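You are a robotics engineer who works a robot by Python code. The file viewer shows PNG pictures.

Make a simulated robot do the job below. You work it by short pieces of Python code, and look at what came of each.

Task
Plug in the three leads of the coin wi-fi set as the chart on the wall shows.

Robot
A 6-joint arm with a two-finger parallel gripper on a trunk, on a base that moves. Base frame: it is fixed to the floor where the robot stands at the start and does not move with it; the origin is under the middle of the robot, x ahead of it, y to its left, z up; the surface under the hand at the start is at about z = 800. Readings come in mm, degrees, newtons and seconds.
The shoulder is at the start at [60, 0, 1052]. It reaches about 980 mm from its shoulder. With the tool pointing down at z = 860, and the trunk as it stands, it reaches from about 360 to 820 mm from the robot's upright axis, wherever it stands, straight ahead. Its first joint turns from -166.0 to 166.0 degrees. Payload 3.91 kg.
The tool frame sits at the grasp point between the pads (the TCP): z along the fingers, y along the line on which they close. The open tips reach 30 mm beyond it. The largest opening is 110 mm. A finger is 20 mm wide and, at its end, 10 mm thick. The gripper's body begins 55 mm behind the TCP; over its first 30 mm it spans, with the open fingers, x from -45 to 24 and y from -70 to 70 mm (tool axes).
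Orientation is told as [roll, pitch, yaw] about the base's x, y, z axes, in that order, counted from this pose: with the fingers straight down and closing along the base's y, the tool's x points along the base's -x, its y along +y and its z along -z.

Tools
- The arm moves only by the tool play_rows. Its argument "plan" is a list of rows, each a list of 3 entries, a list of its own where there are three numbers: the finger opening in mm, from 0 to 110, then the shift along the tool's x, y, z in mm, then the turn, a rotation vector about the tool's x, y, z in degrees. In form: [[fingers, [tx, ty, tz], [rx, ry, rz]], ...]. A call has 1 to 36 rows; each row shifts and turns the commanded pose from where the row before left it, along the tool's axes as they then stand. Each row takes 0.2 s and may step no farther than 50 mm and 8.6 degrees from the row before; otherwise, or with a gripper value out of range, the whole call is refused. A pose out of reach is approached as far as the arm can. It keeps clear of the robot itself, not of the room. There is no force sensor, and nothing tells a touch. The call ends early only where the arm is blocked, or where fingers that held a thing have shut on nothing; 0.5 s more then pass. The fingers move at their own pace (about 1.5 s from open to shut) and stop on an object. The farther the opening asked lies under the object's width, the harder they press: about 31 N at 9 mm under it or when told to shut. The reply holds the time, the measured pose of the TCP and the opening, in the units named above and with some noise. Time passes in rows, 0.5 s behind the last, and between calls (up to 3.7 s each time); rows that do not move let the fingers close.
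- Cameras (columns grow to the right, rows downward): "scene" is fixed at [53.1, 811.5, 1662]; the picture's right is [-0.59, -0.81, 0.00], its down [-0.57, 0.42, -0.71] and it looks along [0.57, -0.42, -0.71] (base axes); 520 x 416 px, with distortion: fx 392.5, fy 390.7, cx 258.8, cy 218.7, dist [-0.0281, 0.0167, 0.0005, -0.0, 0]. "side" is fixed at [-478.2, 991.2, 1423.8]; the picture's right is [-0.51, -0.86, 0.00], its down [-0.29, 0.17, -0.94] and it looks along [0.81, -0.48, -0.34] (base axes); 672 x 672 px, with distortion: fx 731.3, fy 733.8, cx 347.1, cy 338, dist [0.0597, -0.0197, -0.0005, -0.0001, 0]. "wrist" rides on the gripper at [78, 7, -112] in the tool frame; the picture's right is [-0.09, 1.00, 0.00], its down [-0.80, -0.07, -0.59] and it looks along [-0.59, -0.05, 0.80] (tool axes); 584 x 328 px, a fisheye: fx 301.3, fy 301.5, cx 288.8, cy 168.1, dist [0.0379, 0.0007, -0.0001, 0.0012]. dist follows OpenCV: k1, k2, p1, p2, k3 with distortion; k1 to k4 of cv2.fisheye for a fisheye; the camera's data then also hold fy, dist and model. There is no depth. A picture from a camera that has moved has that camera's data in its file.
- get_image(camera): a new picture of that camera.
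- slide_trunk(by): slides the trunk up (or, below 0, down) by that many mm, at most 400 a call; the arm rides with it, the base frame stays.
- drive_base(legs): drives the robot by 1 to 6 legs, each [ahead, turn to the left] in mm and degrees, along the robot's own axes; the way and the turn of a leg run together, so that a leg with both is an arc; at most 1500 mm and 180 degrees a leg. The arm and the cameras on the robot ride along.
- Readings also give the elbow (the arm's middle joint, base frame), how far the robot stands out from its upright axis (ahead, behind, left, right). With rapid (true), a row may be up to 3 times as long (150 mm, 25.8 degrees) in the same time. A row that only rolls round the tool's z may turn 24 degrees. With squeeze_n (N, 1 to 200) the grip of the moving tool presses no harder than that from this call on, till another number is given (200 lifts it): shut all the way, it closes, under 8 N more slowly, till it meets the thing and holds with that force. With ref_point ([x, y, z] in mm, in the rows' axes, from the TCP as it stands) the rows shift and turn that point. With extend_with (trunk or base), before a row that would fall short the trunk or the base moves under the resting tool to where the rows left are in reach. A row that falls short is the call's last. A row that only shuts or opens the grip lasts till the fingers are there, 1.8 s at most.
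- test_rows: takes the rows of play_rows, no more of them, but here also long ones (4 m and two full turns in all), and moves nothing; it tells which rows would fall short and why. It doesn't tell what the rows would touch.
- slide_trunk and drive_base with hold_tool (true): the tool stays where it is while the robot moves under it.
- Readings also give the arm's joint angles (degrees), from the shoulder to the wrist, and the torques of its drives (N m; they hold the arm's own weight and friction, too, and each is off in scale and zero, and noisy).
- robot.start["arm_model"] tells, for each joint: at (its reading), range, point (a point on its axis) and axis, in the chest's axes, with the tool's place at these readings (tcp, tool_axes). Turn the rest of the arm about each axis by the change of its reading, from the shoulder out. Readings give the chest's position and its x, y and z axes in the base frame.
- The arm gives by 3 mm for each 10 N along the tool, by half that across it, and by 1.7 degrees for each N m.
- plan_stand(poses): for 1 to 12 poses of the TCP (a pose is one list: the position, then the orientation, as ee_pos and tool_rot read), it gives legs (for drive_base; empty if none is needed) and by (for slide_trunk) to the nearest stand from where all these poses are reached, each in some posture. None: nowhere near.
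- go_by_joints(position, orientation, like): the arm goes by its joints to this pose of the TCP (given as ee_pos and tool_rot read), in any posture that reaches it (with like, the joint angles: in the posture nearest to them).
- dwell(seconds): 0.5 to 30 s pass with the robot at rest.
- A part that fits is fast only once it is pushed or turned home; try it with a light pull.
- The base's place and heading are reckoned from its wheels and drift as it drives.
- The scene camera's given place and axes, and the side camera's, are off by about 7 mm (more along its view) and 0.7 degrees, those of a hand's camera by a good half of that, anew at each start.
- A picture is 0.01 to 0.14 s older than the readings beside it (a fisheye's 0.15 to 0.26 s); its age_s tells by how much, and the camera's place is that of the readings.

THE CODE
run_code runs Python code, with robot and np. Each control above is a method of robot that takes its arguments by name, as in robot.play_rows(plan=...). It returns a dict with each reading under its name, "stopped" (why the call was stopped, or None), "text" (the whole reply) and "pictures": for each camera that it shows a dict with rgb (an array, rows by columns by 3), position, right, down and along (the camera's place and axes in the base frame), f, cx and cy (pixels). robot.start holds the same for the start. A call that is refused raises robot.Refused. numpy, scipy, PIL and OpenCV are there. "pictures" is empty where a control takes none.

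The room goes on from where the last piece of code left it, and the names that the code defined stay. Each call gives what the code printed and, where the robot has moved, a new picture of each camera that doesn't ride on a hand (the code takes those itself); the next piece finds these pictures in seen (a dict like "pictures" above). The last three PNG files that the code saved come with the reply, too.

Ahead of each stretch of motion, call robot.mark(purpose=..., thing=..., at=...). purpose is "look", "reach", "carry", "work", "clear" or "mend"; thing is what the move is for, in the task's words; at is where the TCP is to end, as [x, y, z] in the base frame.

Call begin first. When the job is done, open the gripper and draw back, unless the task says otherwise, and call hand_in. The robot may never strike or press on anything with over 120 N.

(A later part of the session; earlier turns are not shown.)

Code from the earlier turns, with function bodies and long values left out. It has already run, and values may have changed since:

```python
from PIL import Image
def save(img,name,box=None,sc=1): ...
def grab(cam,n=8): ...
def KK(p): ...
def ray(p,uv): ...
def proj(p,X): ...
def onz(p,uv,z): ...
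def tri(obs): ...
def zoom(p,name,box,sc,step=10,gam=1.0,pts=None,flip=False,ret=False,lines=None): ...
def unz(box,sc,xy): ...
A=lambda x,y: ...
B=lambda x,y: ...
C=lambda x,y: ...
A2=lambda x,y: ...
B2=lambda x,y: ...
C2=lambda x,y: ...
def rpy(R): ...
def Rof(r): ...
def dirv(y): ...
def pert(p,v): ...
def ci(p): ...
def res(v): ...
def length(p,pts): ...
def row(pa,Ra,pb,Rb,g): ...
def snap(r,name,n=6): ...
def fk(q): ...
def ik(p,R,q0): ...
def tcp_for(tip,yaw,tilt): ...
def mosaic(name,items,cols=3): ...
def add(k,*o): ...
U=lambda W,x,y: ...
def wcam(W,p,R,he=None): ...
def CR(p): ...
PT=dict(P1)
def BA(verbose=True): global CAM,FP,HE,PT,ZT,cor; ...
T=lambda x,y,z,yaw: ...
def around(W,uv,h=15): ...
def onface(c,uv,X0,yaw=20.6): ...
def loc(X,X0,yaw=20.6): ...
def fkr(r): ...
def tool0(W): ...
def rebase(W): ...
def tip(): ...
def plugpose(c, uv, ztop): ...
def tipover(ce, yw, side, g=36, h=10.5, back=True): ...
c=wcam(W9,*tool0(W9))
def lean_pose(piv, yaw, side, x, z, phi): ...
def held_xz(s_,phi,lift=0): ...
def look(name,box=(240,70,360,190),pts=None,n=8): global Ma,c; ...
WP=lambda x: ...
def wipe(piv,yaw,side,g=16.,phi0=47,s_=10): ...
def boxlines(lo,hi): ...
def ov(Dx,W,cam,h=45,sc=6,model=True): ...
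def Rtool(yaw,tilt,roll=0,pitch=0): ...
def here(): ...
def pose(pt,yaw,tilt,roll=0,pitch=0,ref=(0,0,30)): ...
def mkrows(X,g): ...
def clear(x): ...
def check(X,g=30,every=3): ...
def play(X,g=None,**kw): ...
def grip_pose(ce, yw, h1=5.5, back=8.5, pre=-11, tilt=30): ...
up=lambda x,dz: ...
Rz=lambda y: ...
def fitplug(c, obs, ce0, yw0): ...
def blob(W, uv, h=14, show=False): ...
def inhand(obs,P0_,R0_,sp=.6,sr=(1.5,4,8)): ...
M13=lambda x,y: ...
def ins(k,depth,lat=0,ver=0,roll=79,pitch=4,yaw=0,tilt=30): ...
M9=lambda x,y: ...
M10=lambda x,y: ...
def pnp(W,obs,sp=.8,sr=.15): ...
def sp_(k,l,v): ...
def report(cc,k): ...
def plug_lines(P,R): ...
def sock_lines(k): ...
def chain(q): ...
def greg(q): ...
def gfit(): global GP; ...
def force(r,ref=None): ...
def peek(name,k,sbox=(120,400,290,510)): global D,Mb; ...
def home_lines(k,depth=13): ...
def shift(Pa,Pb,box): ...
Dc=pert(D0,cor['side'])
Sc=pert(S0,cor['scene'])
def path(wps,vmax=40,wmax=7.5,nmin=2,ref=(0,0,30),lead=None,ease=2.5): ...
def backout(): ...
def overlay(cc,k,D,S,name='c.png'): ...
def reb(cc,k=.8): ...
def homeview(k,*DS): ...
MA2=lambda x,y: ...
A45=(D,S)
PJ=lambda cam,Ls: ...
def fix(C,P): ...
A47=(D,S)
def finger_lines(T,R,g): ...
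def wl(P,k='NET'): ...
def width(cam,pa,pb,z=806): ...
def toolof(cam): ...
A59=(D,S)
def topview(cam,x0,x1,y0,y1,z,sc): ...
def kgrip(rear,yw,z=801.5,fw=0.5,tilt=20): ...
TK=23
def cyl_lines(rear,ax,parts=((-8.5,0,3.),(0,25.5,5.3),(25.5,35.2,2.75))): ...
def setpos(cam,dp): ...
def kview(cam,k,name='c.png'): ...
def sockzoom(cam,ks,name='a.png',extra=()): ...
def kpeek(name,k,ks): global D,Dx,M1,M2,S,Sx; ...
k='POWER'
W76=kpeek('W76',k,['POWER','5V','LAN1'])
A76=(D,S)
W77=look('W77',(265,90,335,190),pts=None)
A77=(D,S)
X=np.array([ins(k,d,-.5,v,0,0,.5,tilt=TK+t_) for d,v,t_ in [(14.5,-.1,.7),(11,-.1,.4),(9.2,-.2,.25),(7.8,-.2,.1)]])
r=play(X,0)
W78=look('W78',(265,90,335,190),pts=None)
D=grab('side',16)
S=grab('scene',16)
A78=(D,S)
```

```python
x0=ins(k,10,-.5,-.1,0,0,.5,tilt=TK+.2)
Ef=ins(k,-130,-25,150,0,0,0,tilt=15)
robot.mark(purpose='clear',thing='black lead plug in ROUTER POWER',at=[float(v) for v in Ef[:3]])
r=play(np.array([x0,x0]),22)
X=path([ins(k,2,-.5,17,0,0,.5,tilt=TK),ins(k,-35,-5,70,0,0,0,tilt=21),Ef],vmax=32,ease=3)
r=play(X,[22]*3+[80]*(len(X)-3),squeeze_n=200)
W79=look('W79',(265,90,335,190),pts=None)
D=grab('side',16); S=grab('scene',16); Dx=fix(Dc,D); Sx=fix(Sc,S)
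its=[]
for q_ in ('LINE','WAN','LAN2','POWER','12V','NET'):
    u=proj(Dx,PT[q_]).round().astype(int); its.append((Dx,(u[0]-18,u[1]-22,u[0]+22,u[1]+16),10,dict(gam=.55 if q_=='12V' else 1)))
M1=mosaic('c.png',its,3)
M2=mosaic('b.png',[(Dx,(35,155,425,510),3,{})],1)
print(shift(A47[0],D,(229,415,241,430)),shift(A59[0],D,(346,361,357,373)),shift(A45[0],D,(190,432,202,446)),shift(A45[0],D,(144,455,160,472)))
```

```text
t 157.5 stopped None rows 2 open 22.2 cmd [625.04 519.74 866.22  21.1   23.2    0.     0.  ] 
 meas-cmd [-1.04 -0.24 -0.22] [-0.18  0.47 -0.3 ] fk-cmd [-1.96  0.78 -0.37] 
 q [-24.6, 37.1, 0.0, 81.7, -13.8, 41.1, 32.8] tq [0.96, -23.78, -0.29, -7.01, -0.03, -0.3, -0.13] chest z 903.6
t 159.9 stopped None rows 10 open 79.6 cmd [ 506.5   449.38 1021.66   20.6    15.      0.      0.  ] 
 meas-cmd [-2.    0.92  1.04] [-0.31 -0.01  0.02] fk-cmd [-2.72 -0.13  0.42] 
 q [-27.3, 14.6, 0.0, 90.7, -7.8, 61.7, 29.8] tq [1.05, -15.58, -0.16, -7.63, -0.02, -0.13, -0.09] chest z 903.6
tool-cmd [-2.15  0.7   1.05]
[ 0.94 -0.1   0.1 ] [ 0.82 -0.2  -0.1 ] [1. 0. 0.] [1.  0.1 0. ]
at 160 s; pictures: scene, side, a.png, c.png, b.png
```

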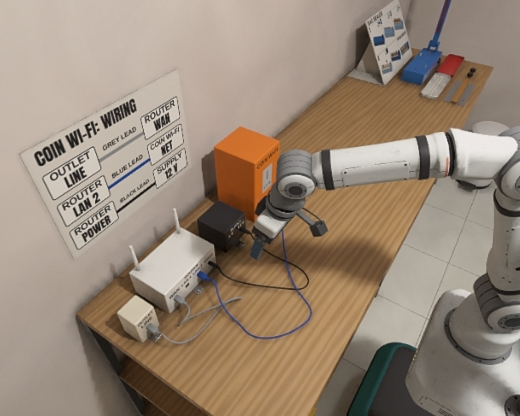

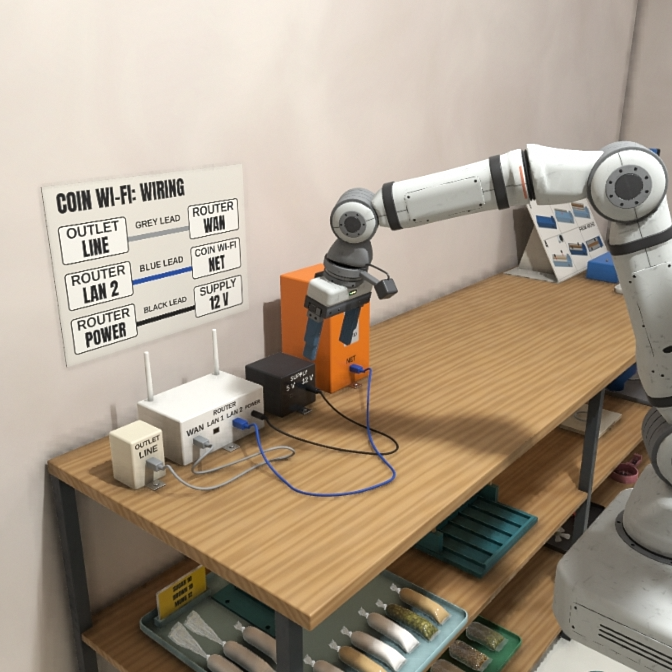

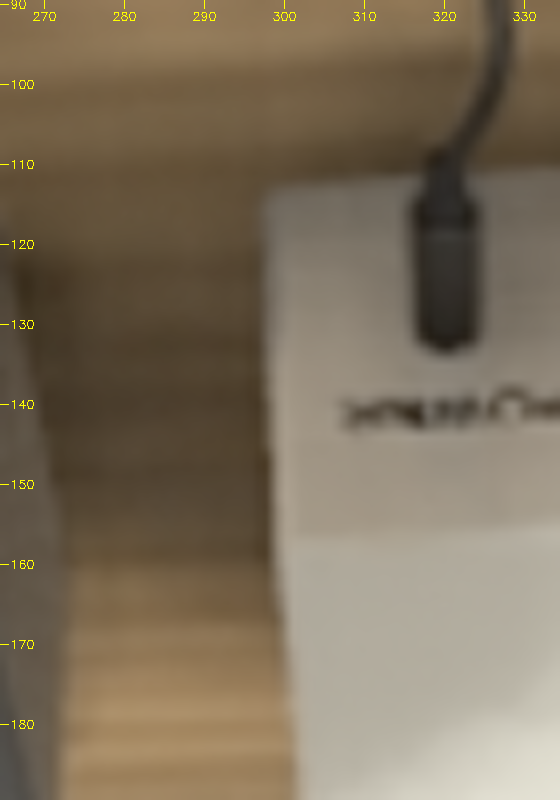

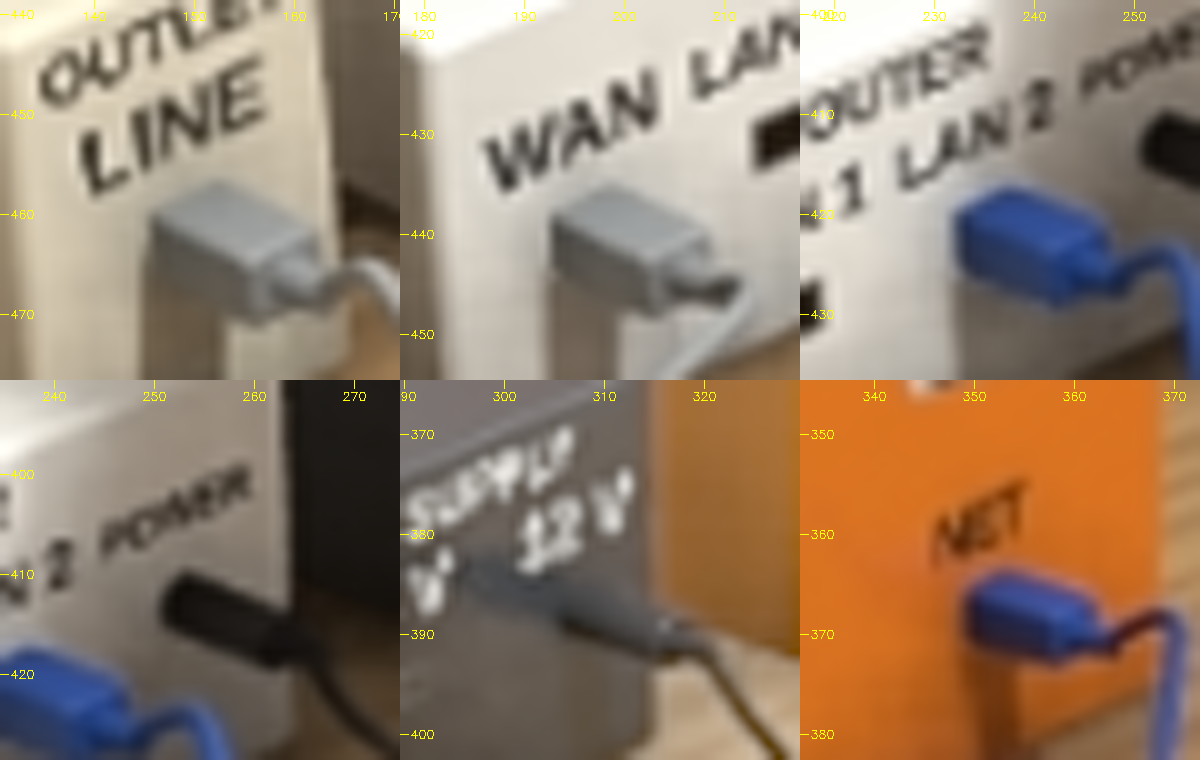

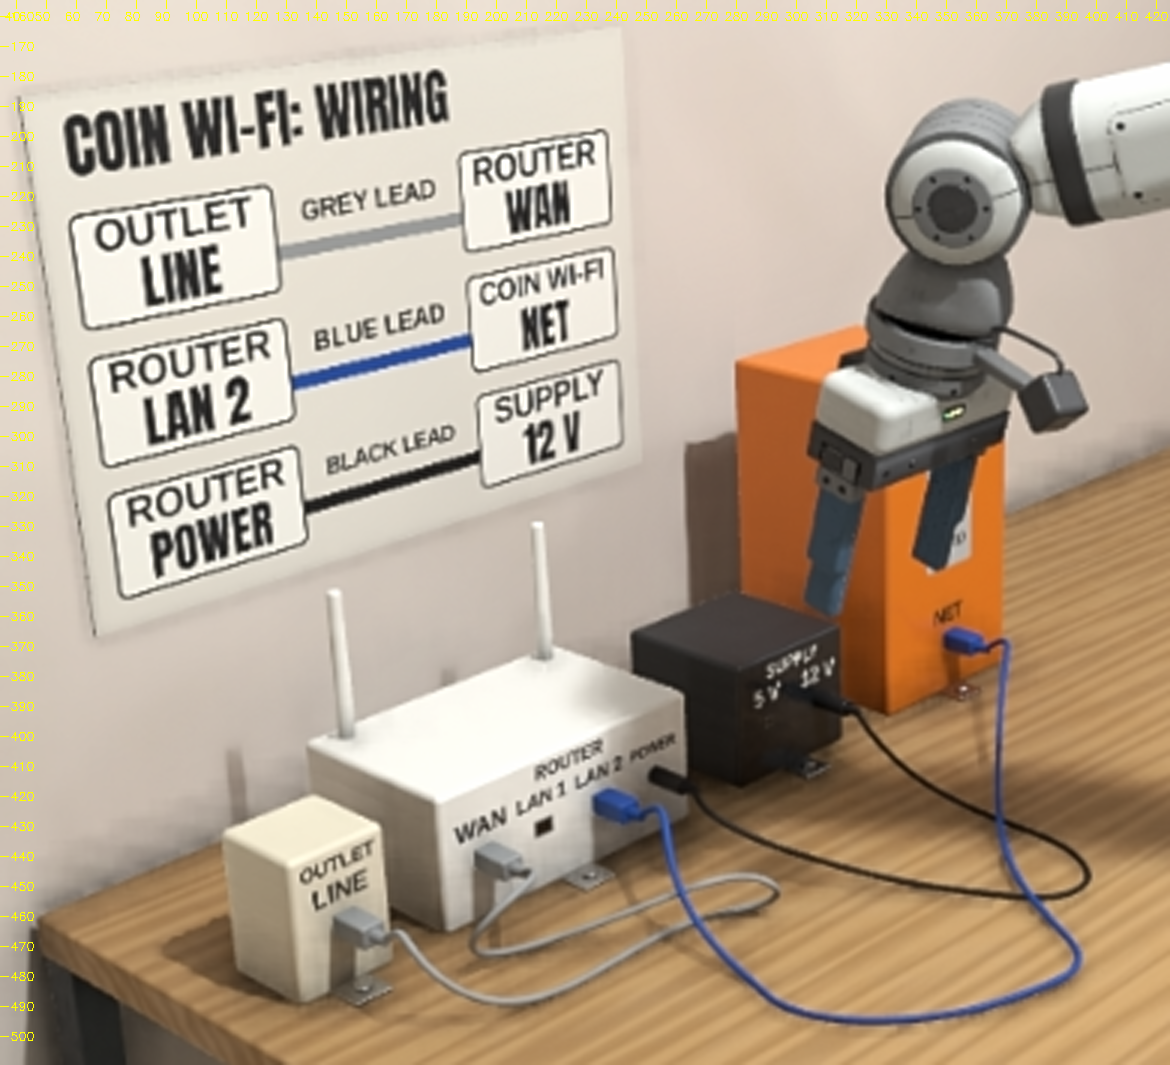

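```python
for nm,b in {'outlet':(108,418,150,455),'router':(138,372,215,425),'supply':(243,350,295,385),'coin box':(278,262,304,340),'sign':(535,215,585,265),'shelf':(150,560,460,670)}.items():
    print(nm,shift(Dc,D,b) if b[3]<665 else shift(Dc,D,(b[0],b[1],b[2],660)))
print('sealer',shift(Sc,S,(360,8,480,100)))
im=np.clip(W79['img'],0,255).astype(np.uint8)[::-1,::-1]
Image.fromarray(im).resize((1168,656),Image.BICUBIC).save('a.png')
```

```text
outlet [1. 0. 0.]
router [1. 0. 0.]
supply [0.97 0.   0.2 ]
coin box [1. 0. 0.]
sign [1. 0. 0.]
shelf [0.99 0.   0.  ]
sealer [0.91 0.   0.  ]
at 160 s; pictures: a.png
```

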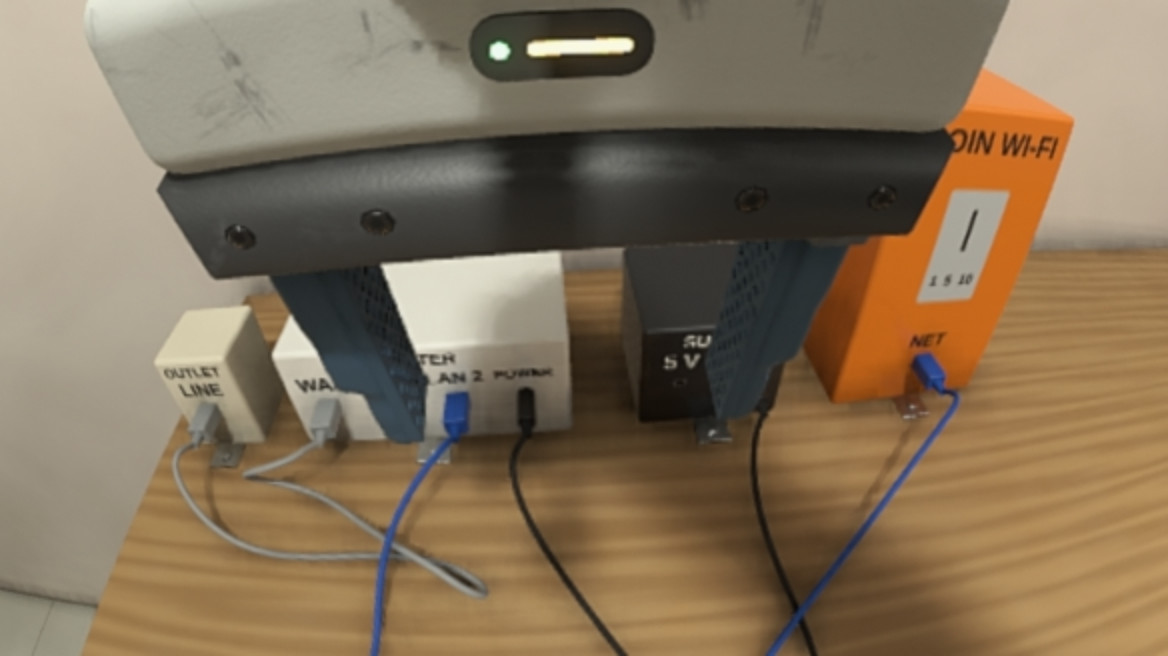

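Request:
hand_in()

```text
Handed in.
```

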